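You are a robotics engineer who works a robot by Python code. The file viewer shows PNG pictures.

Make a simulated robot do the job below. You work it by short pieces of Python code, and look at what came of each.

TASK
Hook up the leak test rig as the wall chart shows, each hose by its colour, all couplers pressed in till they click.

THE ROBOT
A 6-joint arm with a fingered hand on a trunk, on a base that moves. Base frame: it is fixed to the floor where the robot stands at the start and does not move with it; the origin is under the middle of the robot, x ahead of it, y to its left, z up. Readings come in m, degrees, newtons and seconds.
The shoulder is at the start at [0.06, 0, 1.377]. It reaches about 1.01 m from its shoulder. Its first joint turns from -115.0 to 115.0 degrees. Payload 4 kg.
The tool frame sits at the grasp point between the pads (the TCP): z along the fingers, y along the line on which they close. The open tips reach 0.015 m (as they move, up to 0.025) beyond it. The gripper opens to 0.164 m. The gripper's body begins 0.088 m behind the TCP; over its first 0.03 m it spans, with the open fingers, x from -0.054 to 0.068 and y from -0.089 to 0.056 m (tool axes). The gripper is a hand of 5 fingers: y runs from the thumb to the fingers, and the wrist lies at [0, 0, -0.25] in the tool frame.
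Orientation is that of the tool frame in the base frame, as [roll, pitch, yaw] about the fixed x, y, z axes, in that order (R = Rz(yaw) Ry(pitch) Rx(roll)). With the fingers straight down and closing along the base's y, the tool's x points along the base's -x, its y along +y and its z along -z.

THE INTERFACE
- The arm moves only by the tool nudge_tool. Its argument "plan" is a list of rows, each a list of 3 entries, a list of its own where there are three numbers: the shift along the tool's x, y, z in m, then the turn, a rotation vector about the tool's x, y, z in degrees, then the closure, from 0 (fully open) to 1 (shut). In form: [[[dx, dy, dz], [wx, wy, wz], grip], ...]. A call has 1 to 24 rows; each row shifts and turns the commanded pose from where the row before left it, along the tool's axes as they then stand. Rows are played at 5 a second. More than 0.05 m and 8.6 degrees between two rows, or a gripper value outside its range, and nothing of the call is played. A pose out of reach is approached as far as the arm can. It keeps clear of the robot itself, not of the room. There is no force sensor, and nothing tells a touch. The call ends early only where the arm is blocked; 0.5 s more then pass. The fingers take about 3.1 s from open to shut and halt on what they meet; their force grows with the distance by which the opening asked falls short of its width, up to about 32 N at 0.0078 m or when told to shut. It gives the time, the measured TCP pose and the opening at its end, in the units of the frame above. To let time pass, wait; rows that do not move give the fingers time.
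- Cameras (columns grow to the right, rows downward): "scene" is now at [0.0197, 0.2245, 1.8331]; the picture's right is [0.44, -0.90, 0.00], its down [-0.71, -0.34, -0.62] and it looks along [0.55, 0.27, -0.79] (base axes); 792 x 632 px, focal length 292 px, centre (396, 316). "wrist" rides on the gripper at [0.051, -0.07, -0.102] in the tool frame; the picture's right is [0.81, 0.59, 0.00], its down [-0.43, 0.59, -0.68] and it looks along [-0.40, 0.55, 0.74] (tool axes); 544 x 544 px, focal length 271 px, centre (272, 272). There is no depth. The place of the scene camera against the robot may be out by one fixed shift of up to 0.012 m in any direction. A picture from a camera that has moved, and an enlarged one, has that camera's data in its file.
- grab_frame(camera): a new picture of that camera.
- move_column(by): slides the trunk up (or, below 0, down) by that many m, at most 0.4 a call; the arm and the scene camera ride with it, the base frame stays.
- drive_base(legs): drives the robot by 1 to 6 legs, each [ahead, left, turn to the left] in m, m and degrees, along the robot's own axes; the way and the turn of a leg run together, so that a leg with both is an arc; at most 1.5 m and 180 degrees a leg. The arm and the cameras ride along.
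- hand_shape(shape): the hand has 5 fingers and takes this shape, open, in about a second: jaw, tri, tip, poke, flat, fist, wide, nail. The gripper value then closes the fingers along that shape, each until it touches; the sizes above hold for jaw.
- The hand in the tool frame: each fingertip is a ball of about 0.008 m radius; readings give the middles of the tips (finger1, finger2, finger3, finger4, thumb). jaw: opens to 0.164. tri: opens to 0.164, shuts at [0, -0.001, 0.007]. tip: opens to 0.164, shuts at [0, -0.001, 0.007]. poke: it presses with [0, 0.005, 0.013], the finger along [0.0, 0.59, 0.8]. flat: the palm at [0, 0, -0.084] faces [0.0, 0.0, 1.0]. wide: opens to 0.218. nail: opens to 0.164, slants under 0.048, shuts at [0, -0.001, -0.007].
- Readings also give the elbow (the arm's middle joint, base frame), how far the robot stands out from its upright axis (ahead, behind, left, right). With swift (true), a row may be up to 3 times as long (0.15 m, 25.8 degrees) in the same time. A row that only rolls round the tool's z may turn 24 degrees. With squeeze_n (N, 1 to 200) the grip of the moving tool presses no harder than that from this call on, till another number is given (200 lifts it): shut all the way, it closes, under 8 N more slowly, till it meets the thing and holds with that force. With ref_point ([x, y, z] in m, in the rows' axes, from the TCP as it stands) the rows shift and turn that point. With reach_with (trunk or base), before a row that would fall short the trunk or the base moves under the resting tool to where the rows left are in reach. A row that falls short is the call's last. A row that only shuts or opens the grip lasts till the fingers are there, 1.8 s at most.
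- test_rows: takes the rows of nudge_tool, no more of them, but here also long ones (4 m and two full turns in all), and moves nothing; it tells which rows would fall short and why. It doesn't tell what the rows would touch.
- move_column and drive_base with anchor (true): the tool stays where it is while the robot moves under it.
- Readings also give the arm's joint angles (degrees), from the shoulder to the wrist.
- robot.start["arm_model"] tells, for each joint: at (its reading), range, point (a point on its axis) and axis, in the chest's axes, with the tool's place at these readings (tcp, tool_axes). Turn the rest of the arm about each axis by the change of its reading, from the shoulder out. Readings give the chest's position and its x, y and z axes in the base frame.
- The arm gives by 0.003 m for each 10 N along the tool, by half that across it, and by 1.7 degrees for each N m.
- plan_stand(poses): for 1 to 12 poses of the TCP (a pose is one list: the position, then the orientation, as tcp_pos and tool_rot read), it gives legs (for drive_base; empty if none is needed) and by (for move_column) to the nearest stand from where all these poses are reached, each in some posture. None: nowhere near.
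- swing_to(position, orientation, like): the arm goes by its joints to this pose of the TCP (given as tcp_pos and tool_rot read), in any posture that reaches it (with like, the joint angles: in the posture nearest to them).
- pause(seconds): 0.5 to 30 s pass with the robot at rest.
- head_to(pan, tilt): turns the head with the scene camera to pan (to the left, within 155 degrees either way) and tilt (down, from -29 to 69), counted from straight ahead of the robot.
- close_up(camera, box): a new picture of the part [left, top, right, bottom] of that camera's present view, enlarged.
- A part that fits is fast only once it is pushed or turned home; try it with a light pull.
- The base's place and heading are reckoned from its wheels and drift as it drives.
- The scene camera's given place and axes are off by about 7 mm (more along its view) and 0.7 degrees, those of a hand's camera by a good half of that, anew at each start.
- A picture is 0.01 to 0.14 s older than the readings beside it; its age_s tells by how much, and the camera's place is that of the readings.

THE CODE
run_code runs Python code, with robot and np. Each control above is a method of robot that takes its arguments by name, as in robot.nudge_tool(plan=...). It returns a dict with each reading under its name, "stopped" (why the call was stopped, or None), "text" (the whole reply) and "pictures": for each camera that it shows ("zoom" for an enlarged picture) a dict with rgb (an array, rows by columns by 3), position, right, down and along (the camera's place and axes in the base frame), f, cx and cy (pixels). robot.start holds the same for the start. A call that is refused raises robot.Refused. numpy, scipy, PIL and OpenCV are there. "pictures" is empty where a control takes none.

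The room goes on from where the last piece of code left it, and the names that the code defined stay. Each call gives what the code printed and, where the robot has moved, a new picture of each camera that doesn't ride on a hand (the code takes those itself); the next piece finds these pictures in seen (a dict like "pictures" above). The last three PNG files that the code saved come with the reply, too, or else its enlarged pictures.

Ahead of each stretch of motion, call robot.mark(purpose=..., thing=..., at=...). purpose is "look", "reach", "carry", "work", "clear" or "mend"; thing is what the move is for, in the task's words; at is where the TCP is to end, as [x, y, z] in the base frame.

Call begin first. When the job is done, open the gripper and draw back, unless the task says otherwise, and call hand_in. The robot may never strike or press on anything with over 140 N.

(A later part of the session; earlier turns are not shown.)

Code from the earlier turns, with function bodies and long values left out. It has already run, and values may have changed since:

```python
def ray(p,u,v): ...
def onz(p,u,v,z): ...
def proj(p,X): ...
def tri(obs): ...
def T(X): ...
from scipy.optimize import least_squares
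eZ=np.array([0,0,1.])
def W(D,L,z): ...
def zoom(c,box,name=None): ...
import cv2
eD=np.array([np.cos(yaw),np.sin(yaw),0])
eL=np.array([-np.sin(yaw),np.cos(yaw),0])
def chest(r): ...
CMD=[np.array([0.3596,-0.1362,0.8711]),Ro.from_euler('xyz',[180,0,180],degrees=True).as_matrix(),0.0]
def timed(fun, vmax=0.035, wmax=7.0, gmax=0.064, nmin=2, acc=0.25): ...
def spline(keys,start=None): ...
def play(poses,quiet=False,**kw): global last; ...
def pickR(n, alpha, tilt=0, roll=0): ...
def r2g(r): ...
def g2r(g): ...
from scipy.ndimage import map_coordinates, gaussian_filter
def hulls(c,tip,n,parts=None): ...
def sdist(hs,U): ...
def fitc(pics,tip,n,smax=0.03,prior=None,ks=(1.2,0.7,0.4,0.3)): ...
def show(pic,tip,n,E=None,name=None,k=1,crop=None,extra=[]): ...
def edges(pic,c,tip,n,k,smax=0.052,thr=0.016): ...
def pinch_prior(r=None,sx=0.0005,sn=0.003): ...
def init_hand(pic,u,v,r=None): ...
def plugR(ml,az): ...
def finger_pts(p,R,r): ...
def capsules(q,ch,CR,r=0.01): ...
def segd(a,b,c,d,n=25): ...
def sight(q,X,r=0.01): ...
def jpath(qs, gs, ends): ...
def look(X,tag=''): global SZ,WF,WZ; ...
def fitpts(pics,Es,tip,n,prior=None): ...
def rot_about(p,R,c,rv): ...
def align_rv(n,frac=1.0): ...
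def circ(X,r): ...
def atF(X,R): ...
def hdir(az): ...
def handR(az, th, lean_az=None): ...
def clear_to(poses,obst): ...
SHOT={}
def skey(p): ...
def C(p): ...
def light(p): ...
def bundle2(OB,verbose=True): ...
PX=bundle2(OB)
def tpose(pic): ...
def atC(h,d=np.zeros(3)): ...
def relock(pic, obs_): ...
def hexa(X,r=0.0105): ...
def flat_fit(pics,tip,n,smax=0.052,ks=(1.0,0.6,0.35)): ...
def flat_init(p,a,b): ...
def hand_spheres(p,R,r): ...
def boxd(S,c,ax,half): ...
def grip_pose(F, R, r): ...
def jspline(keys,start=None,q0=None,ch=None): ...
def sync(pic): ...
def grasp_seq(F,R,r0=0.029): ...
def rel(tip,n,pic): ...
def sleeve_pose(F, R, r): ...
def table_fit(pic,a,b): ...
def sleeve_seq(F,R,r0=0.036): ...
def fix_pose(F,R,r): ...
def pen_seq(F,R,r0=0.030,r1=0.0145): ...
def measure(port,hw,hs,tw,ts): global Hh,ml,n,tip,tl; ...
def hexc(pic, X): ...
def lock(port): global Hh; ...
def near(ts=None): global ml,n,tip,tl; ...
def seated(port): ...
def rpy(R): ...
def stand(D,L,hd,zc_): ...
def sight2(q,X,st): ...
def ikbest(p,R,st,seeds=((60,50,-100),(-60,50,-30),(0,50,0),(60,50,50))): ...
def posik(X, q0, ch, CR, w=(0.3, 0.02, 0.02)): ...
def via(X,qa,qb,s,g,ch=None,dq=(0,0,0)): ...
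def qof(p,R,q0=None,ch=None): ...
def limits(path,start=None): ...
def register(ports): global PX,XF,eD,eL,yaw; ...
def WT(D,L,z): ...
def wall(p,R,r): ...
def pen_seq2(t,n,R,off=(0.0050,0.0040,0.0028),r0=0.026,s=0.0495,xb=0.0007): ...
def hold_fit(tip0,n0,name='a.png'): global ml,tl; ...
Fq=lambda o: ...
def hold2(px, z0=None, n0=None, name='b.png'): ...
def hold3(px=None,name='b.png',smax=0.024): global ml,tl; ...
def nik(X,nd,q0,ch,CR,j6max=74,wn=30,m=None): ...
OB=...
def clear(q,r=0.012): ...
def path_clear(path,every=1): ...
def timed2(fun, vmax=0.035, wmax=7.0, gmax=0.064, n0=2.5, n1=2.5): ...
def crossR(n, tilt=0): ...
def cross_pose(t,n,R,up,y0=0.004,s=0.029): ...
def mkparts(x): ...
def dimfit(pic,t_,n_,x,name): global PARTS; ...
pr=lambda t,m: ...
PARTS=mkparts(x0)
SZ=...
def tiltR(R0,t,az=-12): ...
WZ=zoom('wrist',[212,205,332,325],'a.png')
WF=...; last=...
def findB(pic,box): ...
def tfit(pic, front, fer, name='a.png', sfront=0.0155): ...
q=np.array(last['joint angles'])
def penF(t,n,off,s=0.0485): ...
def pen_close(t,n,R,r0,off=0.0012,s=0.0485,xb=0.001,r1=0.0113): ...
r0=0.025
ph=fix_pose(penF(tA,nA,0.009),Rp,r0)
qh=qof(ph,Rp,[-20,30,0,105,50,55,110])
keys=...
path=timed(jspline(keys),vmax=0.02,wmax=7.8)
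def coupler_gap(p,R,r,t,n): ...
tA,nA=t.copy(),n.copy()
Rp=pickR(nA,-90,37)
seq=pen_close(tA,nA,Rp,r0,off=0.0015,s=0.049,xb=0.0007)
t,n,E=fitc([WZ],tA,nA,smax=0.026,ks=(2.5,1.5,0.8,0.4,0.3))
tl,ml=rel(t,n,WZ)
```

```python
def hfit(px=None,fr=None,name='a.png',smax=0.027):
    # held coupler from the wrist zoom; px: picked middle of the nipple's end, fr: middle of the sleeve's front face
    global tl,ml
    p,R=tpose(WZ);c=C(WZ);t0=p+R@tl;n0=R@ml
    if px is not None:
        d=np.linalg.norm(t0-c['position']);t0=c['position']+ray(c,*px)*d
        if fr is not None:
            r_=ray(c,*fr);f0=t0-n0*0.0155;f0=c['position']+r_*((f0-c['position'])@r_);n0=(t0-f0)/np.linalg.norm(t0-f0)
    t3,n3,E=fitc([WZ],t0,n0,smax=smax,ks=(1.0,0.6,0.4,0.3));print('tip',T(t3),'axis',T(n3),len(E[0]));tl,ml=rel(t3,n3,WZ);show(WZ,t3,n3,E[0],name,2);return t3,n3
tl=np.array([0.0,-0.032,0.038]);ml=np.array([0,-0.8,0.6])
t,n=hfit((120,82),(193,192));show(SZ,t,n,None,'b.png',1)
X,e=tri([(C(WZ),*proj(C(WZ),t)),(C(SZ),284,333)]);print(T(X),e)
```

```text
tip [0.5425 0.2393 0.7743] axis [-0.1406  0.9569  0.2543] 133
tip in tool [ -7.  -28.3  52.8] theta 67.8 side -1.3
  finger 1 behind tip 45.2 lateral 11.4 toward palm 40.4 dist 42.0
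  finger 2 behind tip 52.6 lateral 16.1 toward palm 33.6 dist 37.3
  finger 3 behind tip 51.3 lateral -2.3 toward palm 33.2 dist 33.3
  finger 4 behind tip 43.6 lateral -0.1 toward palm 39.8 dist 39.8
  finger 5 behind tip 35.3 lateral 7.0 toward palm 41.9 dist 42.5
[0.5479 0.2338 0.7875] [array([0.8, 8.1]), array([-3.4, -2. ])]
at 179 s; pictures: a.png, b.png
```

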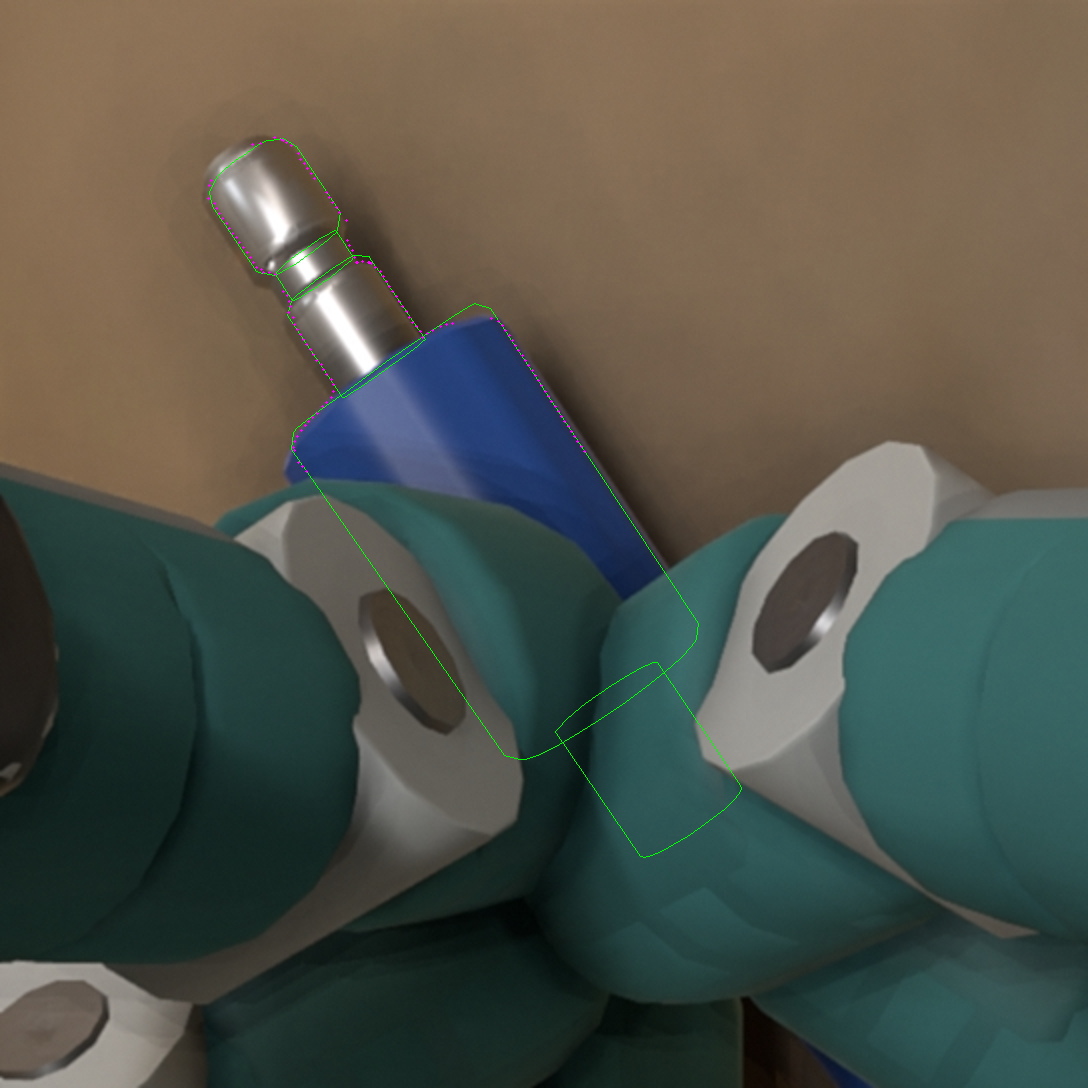

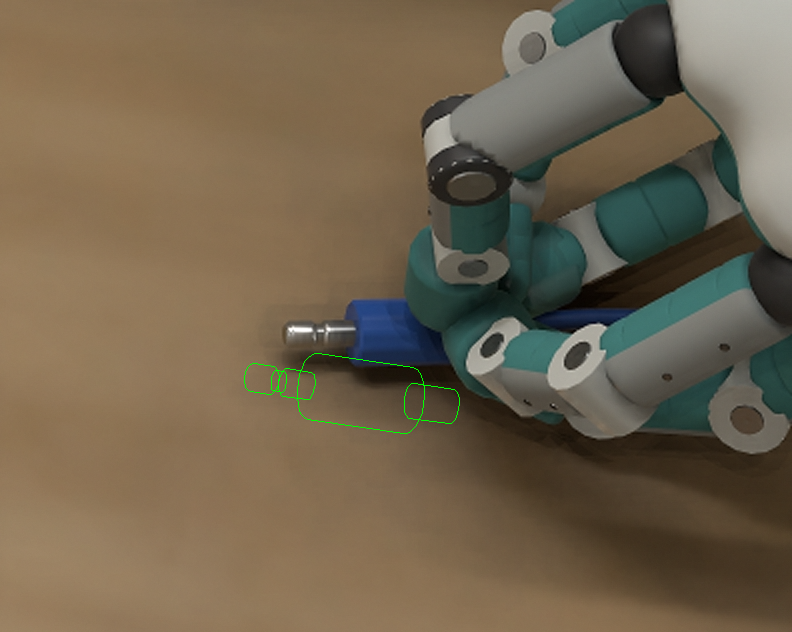

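```python
def fit2(tip,n,smax=0.027,sig=0.0015,ks=(1.2,0.7,0.4,0.3),sh0=None,draw=True,ss=0.03):
    cw,cs=C(WZ),C(SZ);sh=np.zeros(3) if sh0 is None else sh0;n=n/np.linalg.norm(n);ex,ey=np.array(cs['right']),np.array(cs['down'])
    for kmm in ks:
        sw,s_=[c['f']/((tip-c['position'])@c['along'])/1000 for c in (cw,cs)]
        Ew=edges(WZ,cw,tip,n,max(2,kmm*sw),smax);Es=edges(SZ,cs,tip+sh,n,max(2,kmm*s_*1.2),ss)
        a=np.cross(n,[0.1,0.7,0.7]);a/=np.linalg.norm(a);b=np.cross(n,a)
        def un(x): m=n+a*x[3]/40+b*x[4]/40;return tip+x[:3]/1000,m/np.linalg.norm(m),sh+(ex*x[5]+ey*x[6])/1000
        def f(x):
            t,m,h=un(x);return np.r_[sdist(hulls(cw,t,m),Ew)/sw/0.2,sdist(hulls(cs,t+h,m),Es)/s_/0.2 if len(Es) else [],x*0.1,np.repeat(h/sig,3)]
        tip,n,sh=un(least_squares(f,np.zeros(7),loss='soft_l1').x)
    print('tip',T(tip),'axis',T(n),'scene shift',np.round(T(sh)*1000,1),len(Ew),len(Es))
    if draw:
        show(WZ,tip,n,Ew,'a.png',2);u,v=proj(cs,tip-n*0.015).astype(int);show(SZ,tip+sh,n,Es,'b.png',4,(u-110,v-100,u+110,v+100))
    return tip,n,sh
def start2(tw,fw,ts,fs):
    cw,cs=C(WZ),C(SZ);X,_=tri([(cw,*tw),(cs,*ts)]);Y,_=tri([(cw,*fw),(cs,*fs)]);n=(X-Y)/np.linalg.norm(X-Y)
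    r_=ray(cw,*tw);Xw=cw['position']+r_*((X-cw['position'])@r_);r_=ray(cs,*ts);Xs=cs['position']+r_*((Xw-cs['position'])@r_);return Xw,n,Xs-Xw
t,n,sh=start2((122,82),(196,196),(284,333),(352,333));print(T(t),T(n),T(sh))
t,n,sh=fit2(t,n,sh0=sh);tl,ml=rel(t,n,WZ)
```

```text
[0.5482 0.2344 0.7876] [-0.1872  0.9804  0.0618] [-0.0006 -0.0015 -0.0003]
tip [0.547  0.2357 0.7843] axis [-0.1588  0.9818  0.1038] scene shift [ 2.6 -3.7  1.9] 124 72
tip in tool [ -2.9 -31.   42.3] theta 59.1 side -2.1
  finger 1 behind tip 47.8 lateral 6.6 toward palm 22.7 dist 23.6
  finger 2 behind tip 54.1 lateral 11.2 toward palm 14.8 dist 18.6
  finger 3 behind tip 52.5 lateral -7.1 toward palm 14.6 dist 16.2
  finger 4 behind tip 45.9 lateral -4.9 toward palm 22.3 dist 22.8
  finger 5 behind tip 38.1 lateral 2.3 toward palm 25.6 dist 25.7
at 179 s; pictures: a.png, b.png
```

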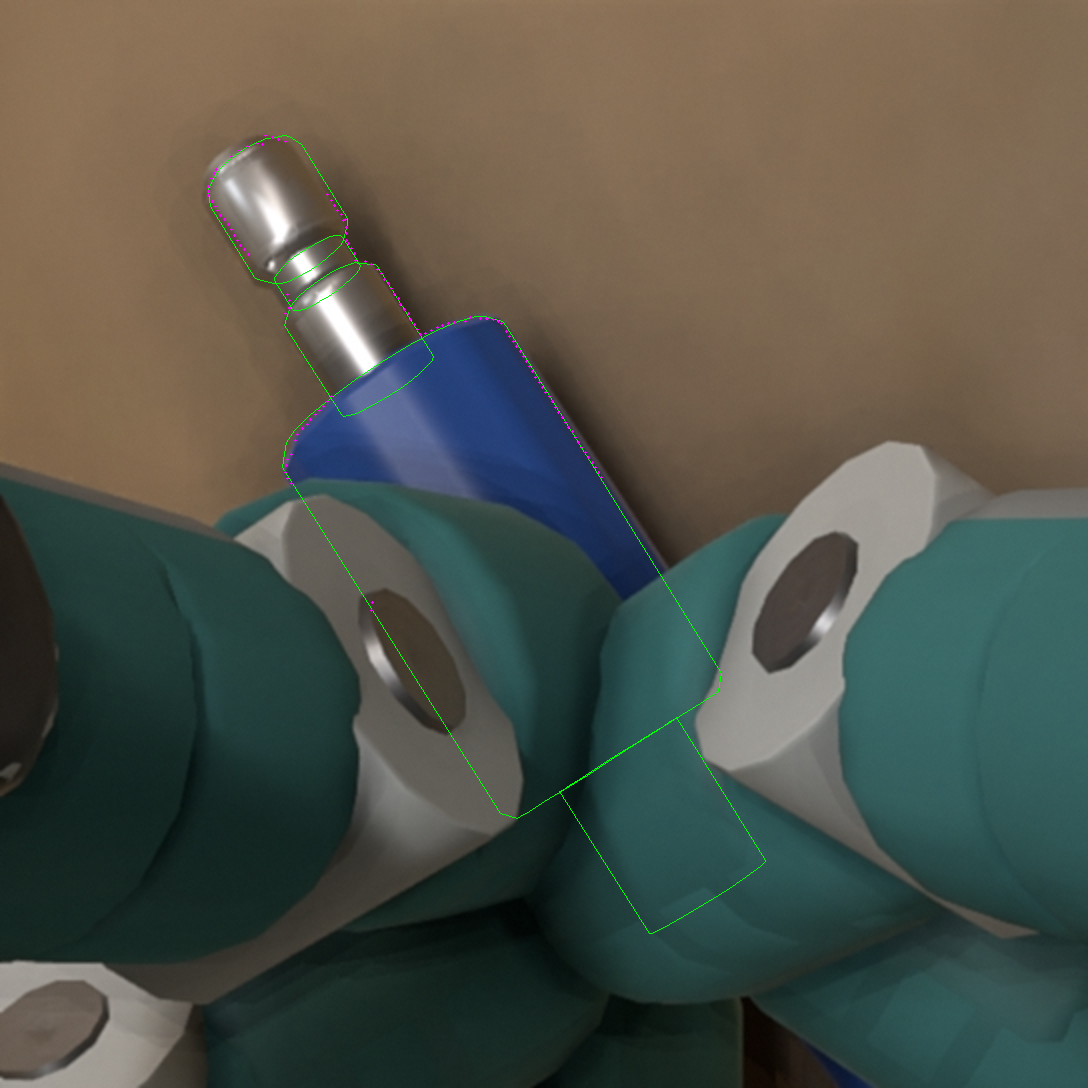

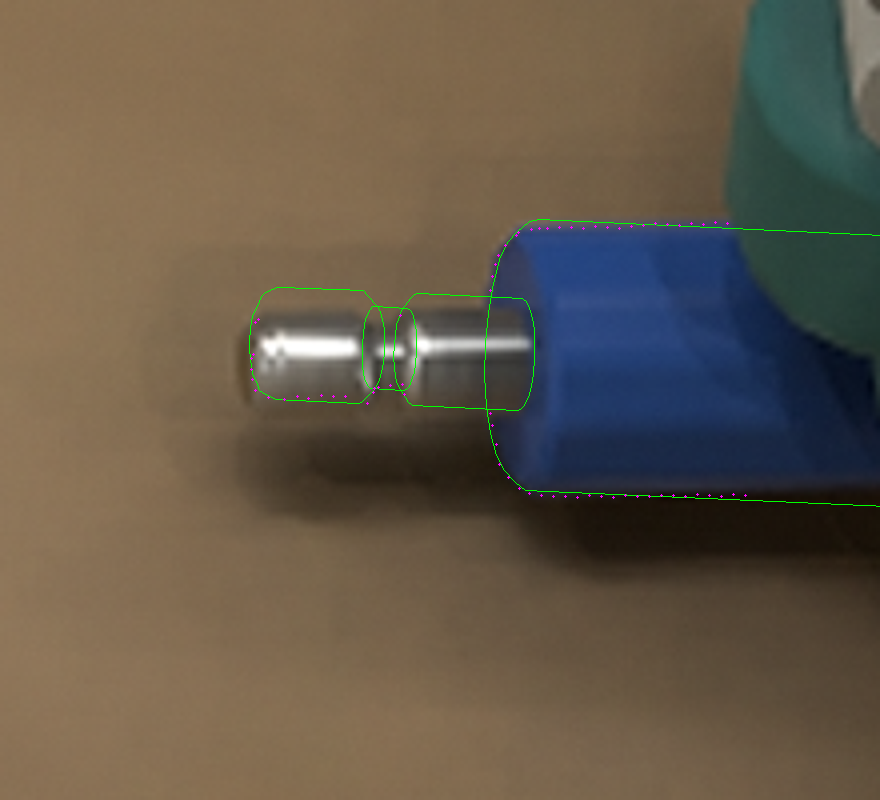

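```python
path=timed(spline([(CMD[0]+eZ*0.026,CMD[1],CMD[2])]),vmax=0.008)
robot.mark(purpose='carry',thing='blue hose coupler to OUT',at=[float(x) for x in path[-1][0]])
play(path);print(last['fingertips'])
look(CMD[0]+CMD[1]@np.array([0,-0.013,0.024]))
```

```text
t 180.2 tcp [0.5561 0.1856 0.8263] err mm [-1.6 -0.6  0.2] deg [-0.2   0.11  0.14] gap 0.0244 q [-11.1, 32.9, 0.0, 106.0, 43.4, 58.7, 48.5] chest [-0.0293, 0.0991, 1.0317]
 tips r [ 5.7 12.7 10.5  6.8 11.6] z [-1.6  2.   2.7 -0.5  0.8] az [ -19.   36.  140. -154.  -86.]
[[0.0054, -0.0019, -0.0016], [0.0103, 0.0074, 0.002], [-0.0081, 0.0067, 0.0027], [-0.0061, -0.003, -0.0005], [0.0008, -0.0116, 0.0008]]
at 181 s; pictures: scene, a.png, b.png, c.png
```

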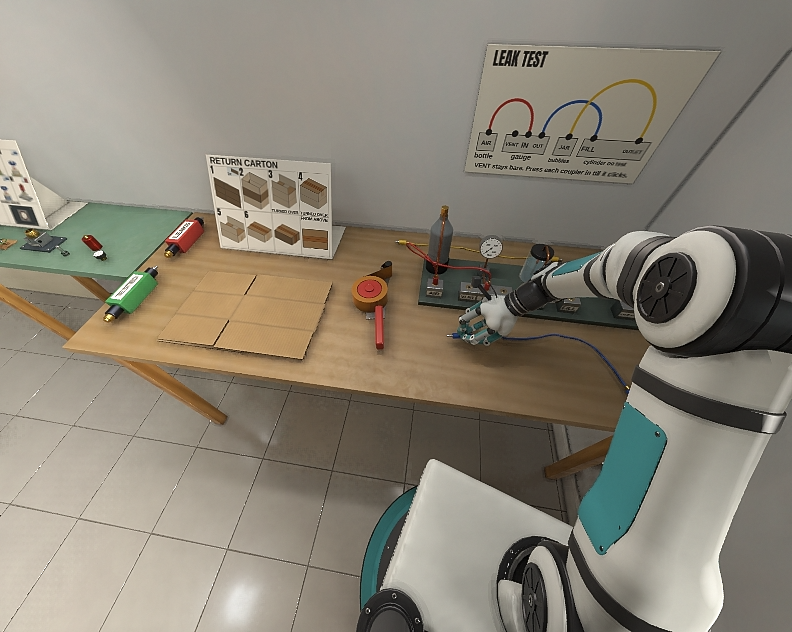

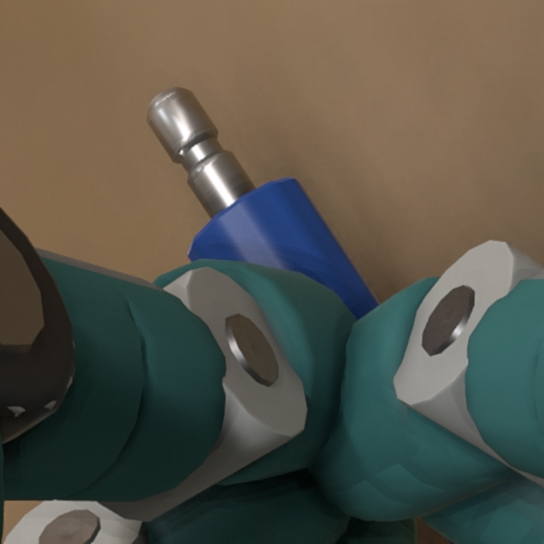

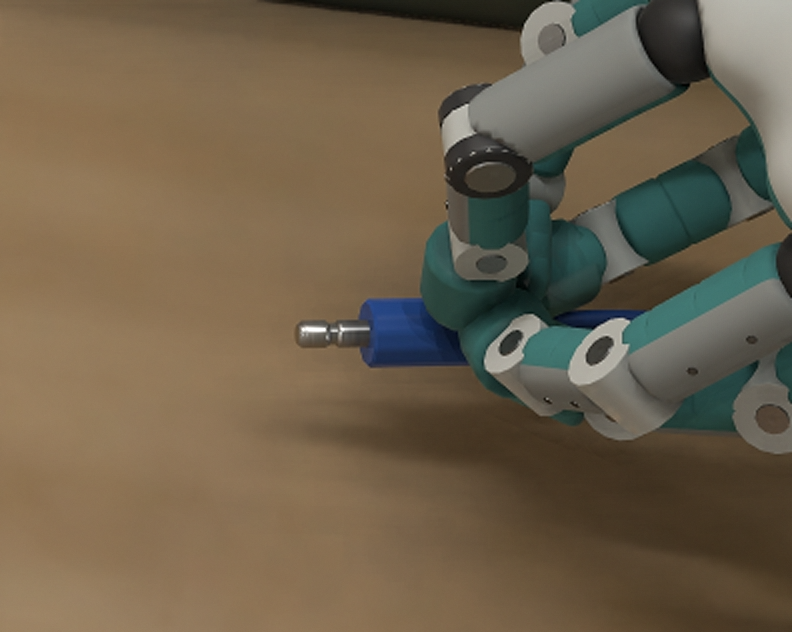

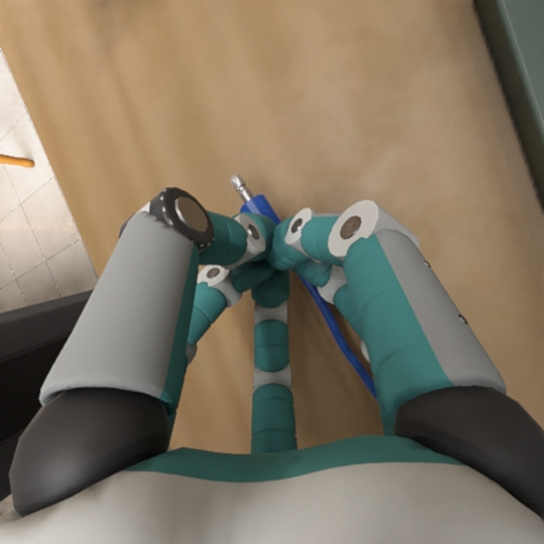

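```python
def col_edges(pic,col):
    # outline of the coloured sleeve against anything but the fingers
    g=gaussian_filter(np.asarray(pic['rgb']).astype(float),(1,1,0))+2;s=g.sum(2)
    v=(g[...,2]-np.maximum(g[...,0],g[...,1]*0.95))/s-0.035 if col=='blue' else (np.minimum(g[...,0],g[...,1]*1.25)-g[...,2])/s-0.36
    teal=(g[...,1]>g[...,0]*1.25)&(g[...,2]>g[...,0]*1.15)&(g[...,2]<g[...,1]*1.22);teal=cv2.dilate(cv2.erode(teal.astype(np.uint8),np.ones((3,3))),np.ones((15,15)))>0
    up=cv2.resize(v,None,fx=3,fy=3,interpolation=cv2.INTER_LINEAR)>0
    cs,_=cv2.findContours(up.astype(np.uint8),cv2.RETR_EXTERNAL,cv2.CHAIN_APPROX_NONE);P=np.vstack([c[::6,0] for c in cs if len(c)>150]+[np.zeros((0,2))])/3+1/6
    return P[~teal[P[:,1].astype(int),P[:,0].astype(int)]]
def fit3(tip,n,col,tw=None,ts=None,sig=0.0015,sh0=None,draw=True,extra=[],smax=(0.04,0.04),tols=(2.0,1.0,0.6,0.5),zw=2,zs=4):
    cw,cs=C(WZ),C(SZ);sh=np.zeros(3) if sh0 is None else sh0;n=n/np.linalg.norm(n);ex,ey=np.array(cs['right']),np.array(cs['down']);A=[col_edges(WZ,col),col_edges(SZ,col)];sl=PARTS[3:4];gw=np.zeros(2)
    for tol in tols:
        sc=[c['f']/((tip-c['position'])@c['along'])/1000 for c in (cw,cs)];Es=[]
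        for c,P_,s_,h,sm in zip((cw,cs),A,sc,(0*sh,sh),smax):
            t0=proj(c,tip+h);ax=proj(c,tip+h-n*sm)-t0;d=sdist(hulls(c,tip+h,n,sl),P_)/s_;nip=sdist(hulls(c,tip+h,n,PARTS[:3]),P_)/s_
            Es.append(P_[(np.abs(d)<tol)&(nip>0.8)&((P_-t0)@ax<ax@ax)])
        a=np.cross(n,[0.1,0.7,0.7]);a/=np.linalg.norm(a);b=np.cross(n,a)
        def un(x): m=n+a*x[3]/40+b*x[4]/40;return tip+x[:3]/1000,m/np.linalg.norm(m),sh+(ex*x[5]+ey*x[6])/1000
        def f(x):
            t,m,h=un(x);r=[(sdist(hulls(cw,t,m,sl),Es[0])/sc[0]+x[7])/0.25 if len(Es[0]) else [],(sdist(hulls(cs,t+h,m,sl),Es[1])/sc[1]+x[8])/0.25 if len(Es[1]) else [],x[:7]*0.1,np.repeat(h/sig,3),x[7:]/0.1]
            if tw: r.append(np.repeat((proj(cw,t-m*0.001)-tw)/sc[0]/0.25,12))
            if ts: r.append(np.repeat((proj(cs,t+h-m*0.001)-ts)/sc[1]/0.3,12))
            return np.concatenate(r)
        x=least_squares(f,np.zeros(9),loss='soft_l1').x;tip,n,sh=un(x)
    print('tip',T(tip),'axis',T(n),'scene shift',np.round(T(sh)*1000,1),[len(e) for e in Es],np.round(x[7:],2))
    if draw:
        show(WZ,tip,n,Es[0],'a.png',zw,extra=extra);u,v=proj(cs,tip-n*0.010).astype(int);w=440//zs;show(SZ,tip+sh,n,Es[1],'b.png',zs,(u-w,v-w,u+w,v+w),extra=extra)
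    return tip,n,sh
t,n,sh=start2((168,104),(243,218),(299,334),(367,333));print(T(t),T(n),T(sh))
t,n,sh=fit3(t,n,'blue',(169,105),(300,334),sh0=sh);tl,ml=rel(t,n,WZ)
```

```text
[0.5493 0.2341 0.8124] [-0.1995  0.9776  0.0675] [-0.0008 -0.002  -0.0003]
tip [0.5498 0.2343 0.8139] axis [-0.2035  0.9774  0.057 ] scene shift [-1.9 -1.4 -1.1] [68, 72] [0.43 0.26]
tip in tool [ -1.8 -32.6  38.1] theta 56.4 side -4.7
  finger 1 behind tip 48.0 lateral 3.3 toward palm 16.1 dist 16.5
  finger 2 behind tip 54.1 lateral 7.7 toward palm 8.0 dist 11.1
  finger 3 behind tip 51.7 lateral -10.6 toward palm 7.8 dist 13.1
  finger 4 behind tip 45.5 lateral -8.1 toward palm 15.8 dist 17.8
  finger 5 behind tip 38.2 lateral -0.6 toward palm 19.5 dist 19.5
at 181 s; pictures: a.png, b.png
```

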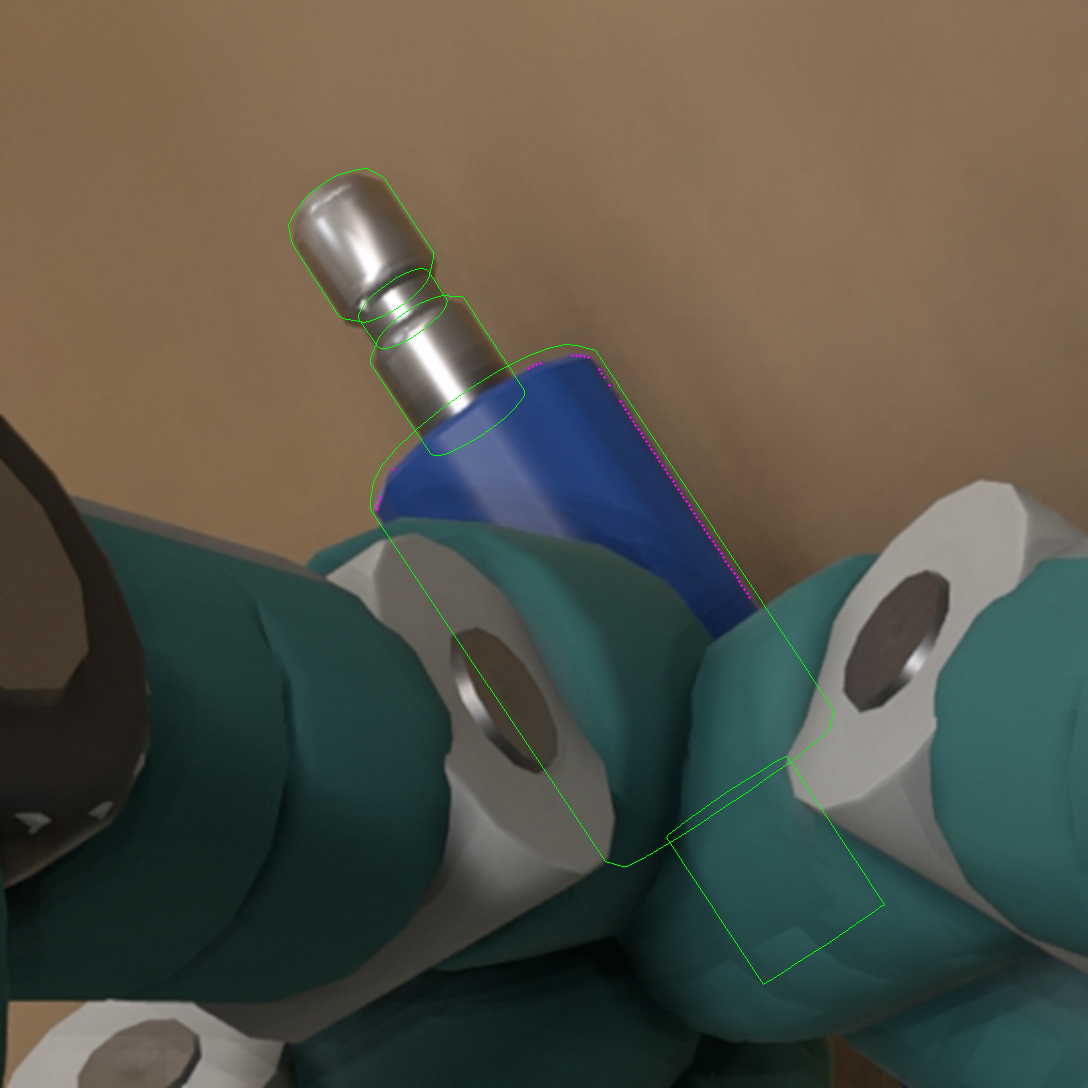

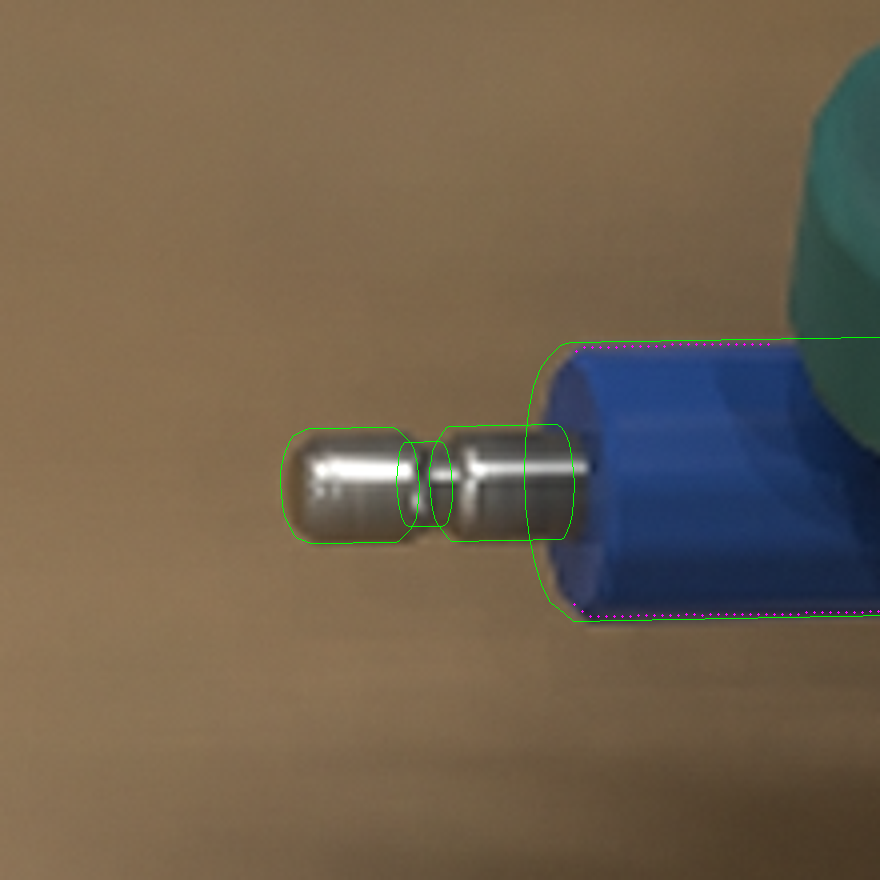

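```python
x0=np.array([15.9,41.9,51.9,3.25,7.85,4.2]);PARTS=mkparts(x0)
for k in ('AIR','IN'): OB[k]=((0.7105,T(PX[k])[1],0.84),(0.7105,T(PX[k])[1],0.895),0.008)
OB['blocks']=((0.7105,0.29,0.8225),(0.7105,-0.28,0.8225),0.024)
sync(WZ);ch,CR=chest(last);q=np.array(last['joint angles']);g=CMD[2];Hh=PX['OUT'].copy()
for az in (50,55,60):
    Ri=plugR(ml,az);pi_=Hh-eZ*0.016-Ri@tl;qi=qof(pi_,Ri,[-5,30,0,100,70,50,-110]);print(az,np.round(qi),T(pi_),clear(qi),'sight',round(sight(qi,Hh)*1000))
az=55;Ri=plugR(ml,az);ph=Hh+eZ*0.016-Ri@tl;qh=qof(ph,Ri,qi)
keys=[via(W(0.575,0.15,0.895),q,qh,0.22,g),via(W(0.625,0.095,0.945),q,qh,0.66,g),via(ph+eZ*0.022-eD*0.012,q,qh,0.97,g),(ph,Ri,g,qh)]
path=timed(jspline(keys),vmax=0.03,wmax=7.2);ok=limits(path);path_clear(path)
for p_,R_,_ in path[::2]: print(T(p_+R_@tl),T(R_@ml))
```

```text
sync shift mm [-0.2 -0.3 -1.2] cam-vs-reading [ 1.5  0.3 -1.4] [-0.12 -0.12 -0.13]
50 [   3.   37.    0.  101.   80.   53. -123.] [0.7028 0.0668 0.8747] {'bottle': 192, 'gauge': 59, 'jar': 72, 'cyl': 107, 'AIR': 177, 'IN': 29, 'blocks': 4, 'back': 298, 'right': 260} sight 1
55 [   3.   39.    0.   97.   75.   57. -122.] [0.7038 0.0662 0.8747] {'bottle': 193, 'gauge': 57, 'jar': 66, 'cyl': 104, 'AIR': 178, 'IN': 30, 'blocks': 3, 'back': 295, 'right': 248} sight 3
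60 [   4.   42.    0.   93.   70.   61. -121.] [0.7049 0.0656 0.8747] {'bottle': 193, 'gauge': 55, 'jar': 61, 'cyl': 101, 'AIR': 179, 'IN': 31, 'blocks': 2, 'back': 291, 'right': 238} sight 5
rows 24 0.019 7.03
least clearance mm {'bottle': 191, 'gauge': 59, 'jar': 67, 'cyl': 119, 'AIR': 123, 'IN': 36, 'blocks': 32, 'back': 295, 'right': 248}
[0.5502 0.2324 0.818 ] [-0.2177  0.9744  0.0568]
[0.5524 0.2191 0.8463] [-0.3208  0.9464  0.0371]
[0.5553 0.2031 0.8728] [-0.4437  0.8957 -0.0292]
[0.5624 0.1872 0.8841] [-0.5484  0.8258 -0.1317]
[0.5715 0.1705 0.891 ] [-0.6161  0.7417 -0.2652]
[0.5821 0.1538 0.8964] [-0.639   0.6458 -0.4179]
[0.5941 0.1381 0.901 ] [-0.615   0.5393 -0.5753]
[0.6077 0.1248 0.9054] [-0.546   0.4241 -0.7225]
[0.6254 0.113  0.9072] [-0.4364  0.3041 -0.8468]
[0.6504 0.0994 0.9027] [-0.2911  0.1845 -0.9388]
[0.6815 0.085  0.8905] [-0.1194  0.0704 -0.9903]
[0.7081 0.0782 0.8635] [-0.0063  0.0038 -1.    ]
at 181 s; pictures: none, as the robot has not moved
```

```python
az=57;Ri=plugR(ml,az);ph=Hh+eZ*0.016-Ri@tl;qh=qof(ph,Ri,qi)
keys=[via(W(0.575,0.15,0.895),q,qh,0.22,g),via(W(0.625,0.095,0.945),q,qh,0.66,g),via(ph+eZ*0.022-eD*0.012,q,qh,0.97,g),(ph,Ri,g,qh)]
path=timed(jspline(keys),vmax=0.03,wmax=7.4);ok=limits(path);path_clear(path,2)
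robot.mark(purpose='carry',thing='blue hose coupler to OUT',at=[float(x) for x in ph])
if ok:
    play(path);print(last['fingertips']);look(Hh+eZ*0.012)
```

```text
rows 24 0.019 7.08
least clearance mm {'bottle': 191, 'gauge': 61, 'jar': 67, 'cyl': 122, 'AIR': 123, 'IN': 38, 'blocks': 38, 'back': 296, 'right': 244}
t 186.0 tcp [0.703  0.0656 0.9067] err mm [-1.2 -0.3 -0. ] deg [-0.23  0.49  0.18] gap 0.0105 q [3.6, 37.0, 0.0, 95.5, 71.1, 59.8, -117.8] chest [-0.0297, 0.0971, 1.0315]
 tips r [ 7.7 14.9 13.6  8.6 11. ] z [5.2 4.  4.8 5.  6.2] az [  -7.   59.  123. -167.  -92.]
[[0.0076, -0.0009, 0.0052], [0.0077, 0.0128, 0.004], [-0.0075, 0.0114, 0.0048], [-0.0084, -0.0019, 0.005], [-0.0003, -0.011, 0.0062]]
at 186 s; pictures: scene, a.png, b.png, c.png
```

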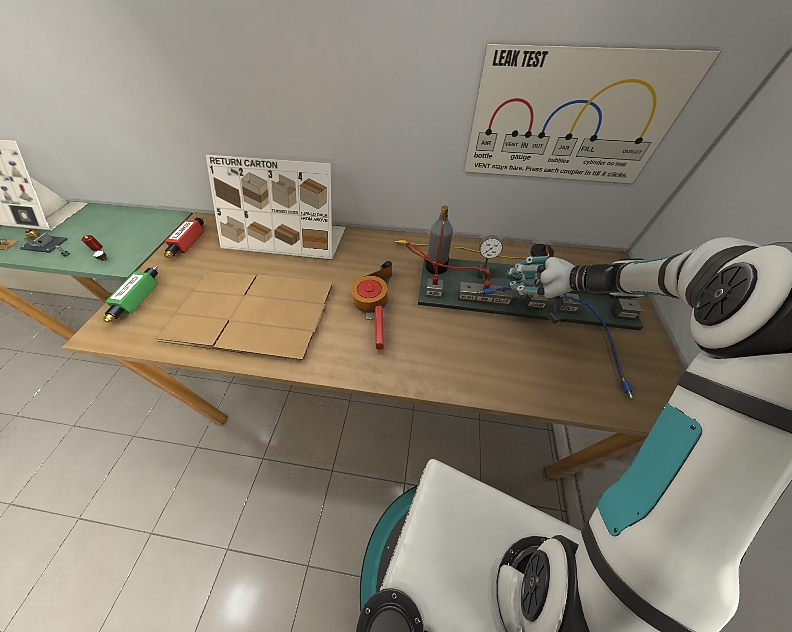

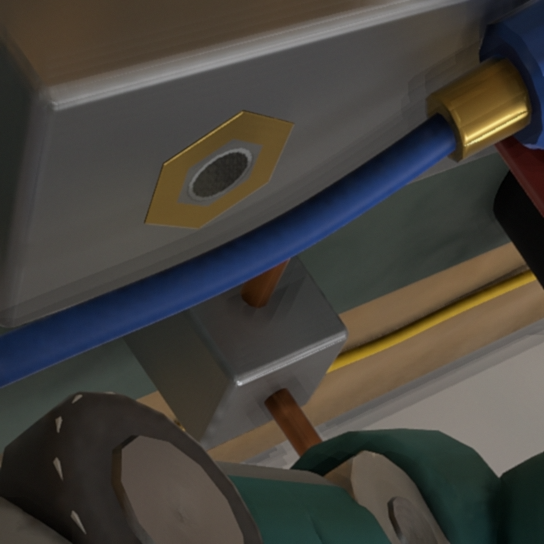

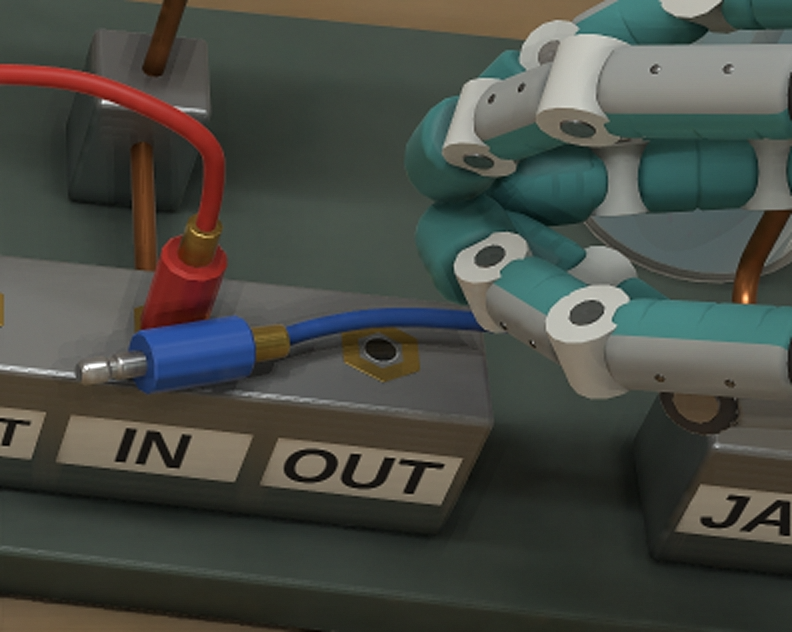

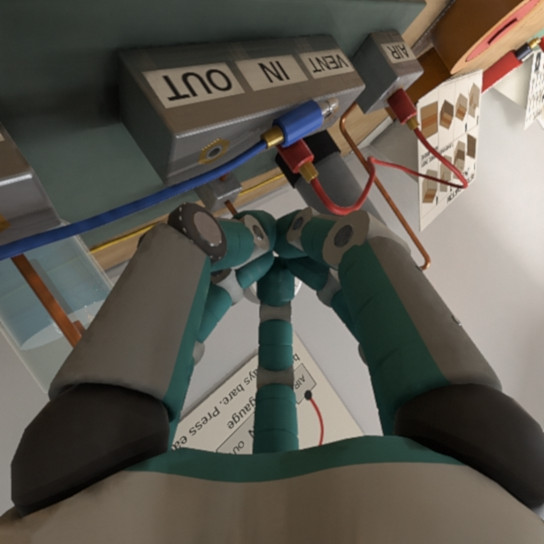

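```python
lock('OUT')
WZ0,SZ0=WZ,SZ
WZ=zoom('wrist',[255,70,355,170],'c.png');SHOT[skey(WZ)]=SHOT[skey(WZ0)]
cw,cs=C(WZ),C(SZ);cf=C(WZ0)
X,e=tri([(cf,440,125),(cs,288,340)]);print('ferrule end',T(X),e)
for nm,px in [('tip',(78,374)),('front',(143,364)),('rear',(256,346)),('fer',(288,340))]: print(nm,T(onz(cs,*px,0.8505)))
S=robot.grab_frame(camera='scene')['pictures']['scene'];Z1=zoom('scene',[530,270,680,410][:4],'a.png');Z2=zoom('scene',[600,362,652,403.5],'b.png')
# hose points by the wrist picture and the scene picture
for px in [(350,322),(400,318),(450,318),(475,321)]:
    r_=ray(cs,*px);best=min(((np.min(np.linalg.norm(np.array([(440,128),(390,163),(330,205),(270,243),(200,278),(120,310),(60,335),(0,360)])[:-1,None]*(1-np.linspace(0,1,30))[None,:,None]+np.array([(440,128),(390,163),(330,205),(270,243),(200,278),(120,310),(60,335),(0,360)])[1:,None]*np.linspace(0,1,30)[None,:,None]-proj(cf,onz(cs,*px,z)),axis=2)),z) for z in np.arange(0.835,0.87,0.0005)))
    print(px,T(onz(cs,*px,best[1])),round(best[0],1))
```

```text
[ 0.1 -0.1 -0. ] 54 [-0.6  1.2  0.4] 72 
ferrule end [0.7027 0.1032 0.8502] [array([-0.2,  4.3]), array([-0.8,  1.8])]
tip [0.6845 0.1534 0.8505]
front [0.69   0.1379 0.8505]
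rear [0.6999 0.1108 0.8505]
fer [0.703  0.103  0.8505]
(350, 322) [0.7112 0.0878 0.8505] 0.3
(400, 318) [0.7134 0.0761 0.8515] 0.8
(450, 318) [0.7156 0.064  0.851 ] 1.3
(475, 321) [0.715  0.0583 0.8515] 0.7
at 186 s; pictures: c.png, a.png, b.png
```

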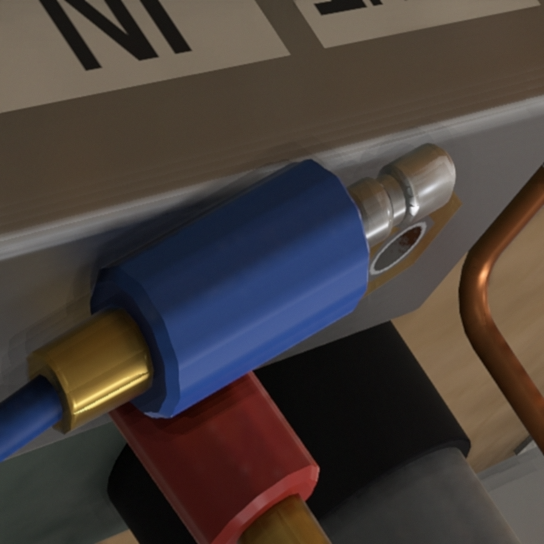

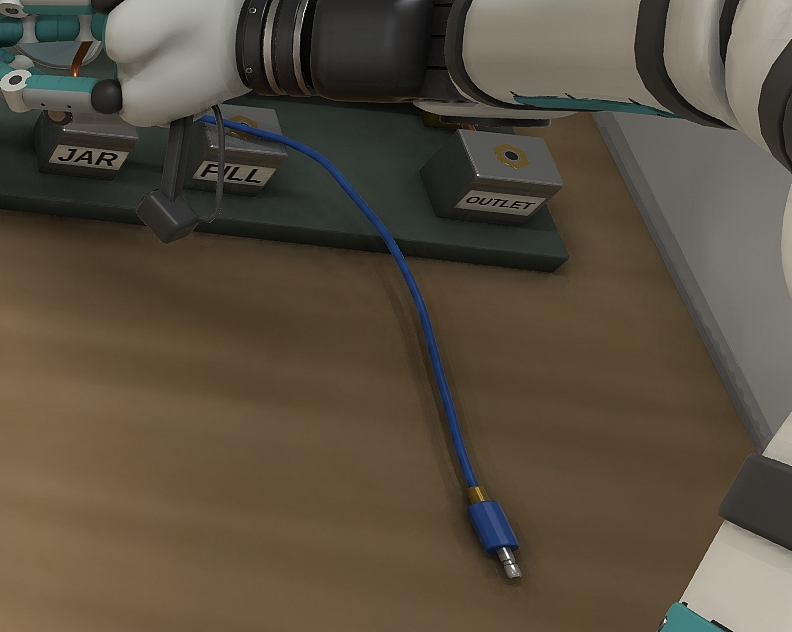

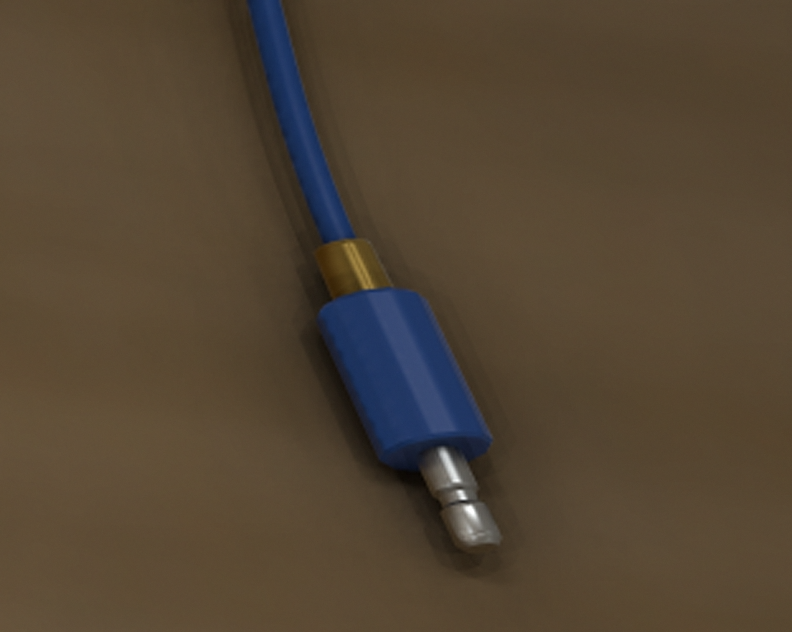

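```python
cs=C(SZ0)
for nm,px in [('man front right',(493,414)),('man back right',(478,300)),('man front',(100,375))]: print(nm,T(onz(cs,*px,0.8415)))
print('man corner (wrist)',T(onz(C(WZ0),48,98,0.8415)),T(onz(C(WZ0),5,328,0.8415)))
X,e=tri([(C(WF),46,300),(cs,750,268)]);print('pipe?',T(X),e)
print('board front top',T(onz(C(Z1),300,244,0.792)),T(onz(C(Z1),300,253,0.78)),T(onz(C(Z1),568,258,0.792)),T(onz(C(Z1),552,271,0.78)))
OB['pipe']=((0.785,-0.022,0.82),(0.785,-0.022,0.94),0.004)
OB.pop('blocks',None)
BL={'man':(0.7105,0.128,0.0205,0.075),'JARb':(0.7103,-0.0216,0.0205,0.0205),'FILLb':(0.7101,-0.1115,0.0205,0.0205),'OUTLb':(0.7098,-0.2714,0.0205,0.0205),'AIRb':(0.7108,0.278,0.0205,0.0205)}
def blocks(p,R,r):
    S=hand_spheres(p,R,r);return {k:round(float(boxd(S,W(D_,L_,0.817),np.c_[eD,eL,eZ],np.array([a,b,0.025])))*1000,1) for k,(D_,L_,a,b) in BL.items()}
ch,CR=chest(last)
for az_,tilt in [(95,37),(85,37),(80,35)]:
    Rp=pickR(hdir(az_),-90,tilt)
    for L_,z_,r_ in [(0.075,0.8525,0.022),(0.025,0.8545,0.013),(0.049,0.846,0.024)]:
        p_=fix_pose(W(0.7135,L_,z_),Rp,r_);qq=qof(p_,Rp,[0,40,0,90,45,60,50]);cl=clear(qq,r_);print(az_,L_,np.round(qq),{k:cl[k] for k in ('gauge','jar','pipe','IN')},{k:v for k,v in blocks(p_,Rp,r_).items() if v<30},round(sight(qq,W(0.713,L_+0.01,0.85),r_)*1000))
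```

```text
man front right [0.6945 0.0527 0.8415]
man back right [0.7322 0.053  0.8415]
man front [0.6934 0.146  0.8415]
man corner (wrist) [0.6914 0.054  0.8415] [0.7302 0.0538 0.8415]
pipe? [ 0.7337 -0.0117  0.8642] [array([ 11.8, -14.9]), array([32.5, -8.3])]
board front top [ 0.6617 -0.1593  0.792 ] [ 0.6641 -0.1657  0.78  ] [ 0.6752 -0.3247  0.792 ] [ 0.673  -0.3219  0.78  ]
95 0.075 [-4. 53.  0. 63. 36. 79. 61.] {'gauge': 13, 'jar': 39, 'pipe': 23, 'IN': -1} {'man': 2.0, 'JARb': 27.9} -5
out of reach 5.230487805999917 [ 1. 55.  0. 60. 34. 81. 58.]
95 0.025 [ 1. 55.  0. 60. 34. 81. 58.] {'gauge': 63, 'jar': 30, 'pipe': 17, 'IN': 60} {'man': 17.8, 'JARb': 4.6} -4
95 0.049 [-2. 55.  0. 61. 35. 80. 59.] {'gauge': 32, 'jar': 32, 'pipe': 14, 'IN': 22} {'man': -3.6, 'JARb': 9.7} 0
85 0.075 [-3. 49.  0. 71. 39. 71. 65.] {'gauge': 19, 'jar': 48, 'pipe': 33, 'IN': 0} {'man': 2.0, 'JARb': 28.9} -6
85 0.025 [ 1. 51.  0. 66. 37. 75. 63.] {'gauge': 68, 'jar': 29, 'pipe': 17, 'IN': 61} {'man': 17.7, 'JARb': 4.7} -6
85 0.049 [-1. 50.  0. 69. 38. 73. 64.] {'gauge': 36, 'jar': 39, 'pipe': 24, 'IN': 22} {'man': -3.7, 'JARb': 11.2} -2
80 0.075 [-4. 46.  0. 75. 39. 66. 69.] {'gauge': 20, 'jar': 54, 'pipe': 39, 'IN': 0} {'man': 2.0, 'JARb': 28.2} -8
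80 0.025 [ 1. 49.  0. 71. 37. 70. 67.] {'gauge': 68, 'jar': 30, 'pipe': 20, 'IN': 60} {'man': 16.6, 'JARb': 4.9} -7
80 0.049 [-2. 48.  0. 73. 38. 68. 68.] {'gauge': 37, 'jar': 40, 'pipe': 29, 'IN': 22} {'man': -4.3, 'JARb': 10.7} -4
at 186 s; pictures: none, as the robot has not moved
```

```python
BL['man']=(0.7105,0.128,0.0205,0.075)
sync(WZ0);q=np.array(last['joint angles'])
Rp=pickR(hdir(83),-90,36);r0=0.022;Fh=W(0.7150,0.066,0.8505)
ph=fix_pose(Fh+eZ*0.012,Rp,r0);qh=qof(ph,Rp,[-3,48,0,72,39,70,66]);print(np.round(qh),clear(qh,r0),blocks(ph,Rp,r0))
keys=[via(W(0.685,0.055,0.93),q,qh,0.3,r2g(0.016)),via(W(0.69,0.058,0.925),q,qh,0.75,r2g(r0)),via(ph+eZ*0.018-eL*0.004,q,qh,0.98,r2g(r0)),(ph,Rp,r2g(r0),qh)]
path=timed(jspline(keys),vmax=0.03,wmax=8.2);ok=limits(path);path_clear(path);print(min(min(blocks(p,R,g2r(g)).values()) for p,R,g in path))
robot.mark(purpose='mend',thing='blue hose lying on the manifold: pinch it behind the coupler',at=[float(x) for x in ph])
if ok:
    play(path,squeeze_n=6);look(Fh+eL*0.012)
```

```text
sync shift mm [-1.   0.7  0.6] cam-vs-reading [0.2 1.  0.6] [0.31 0.22 0.22]
[-3. 47.  0. 71. 38. 71. 67.] {'bottle': 164, 'gauge': 25, 'jar': 48, 'cyl': 101, 'AIR': 157, 'IN': 11, 'pipe': 34, 'back': 247, 'right': 283} {'man': 12.0, 'JARb': 32.4, 'FILLb': 101.7, 'OUTLb': 239.1, 'AIRb': 156.7}
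rows 22 0.016 8.2
least clearance mm {'bottle': 164, 'gauge': 25, 'jar': 45, 'cyl': 101, 'AIR': 157, 'IN': 11, 'pipe': 34, 'back': 247, 'right': 234}
12.0
t 191.1 tcp [0.7164 0.0764 0.8804] err mm [0.9 0.1 1.8] deg [-0.1   0.13  0.01] gap 0.028 q [-3.0, 46.9, 0.0, 71.8, 38.3, 70.5, 67.2] chest [-0.0295, 0.0973, 1.0315]
 tips r [21.9 22.2 22.  21.4 21.4] z [5.9 5.8 7.1 7.1 5.8] az [ -17.   55.  128. -162.  -88.]
at 191 s; pictures: scene, a.png, b.png, c.png
```

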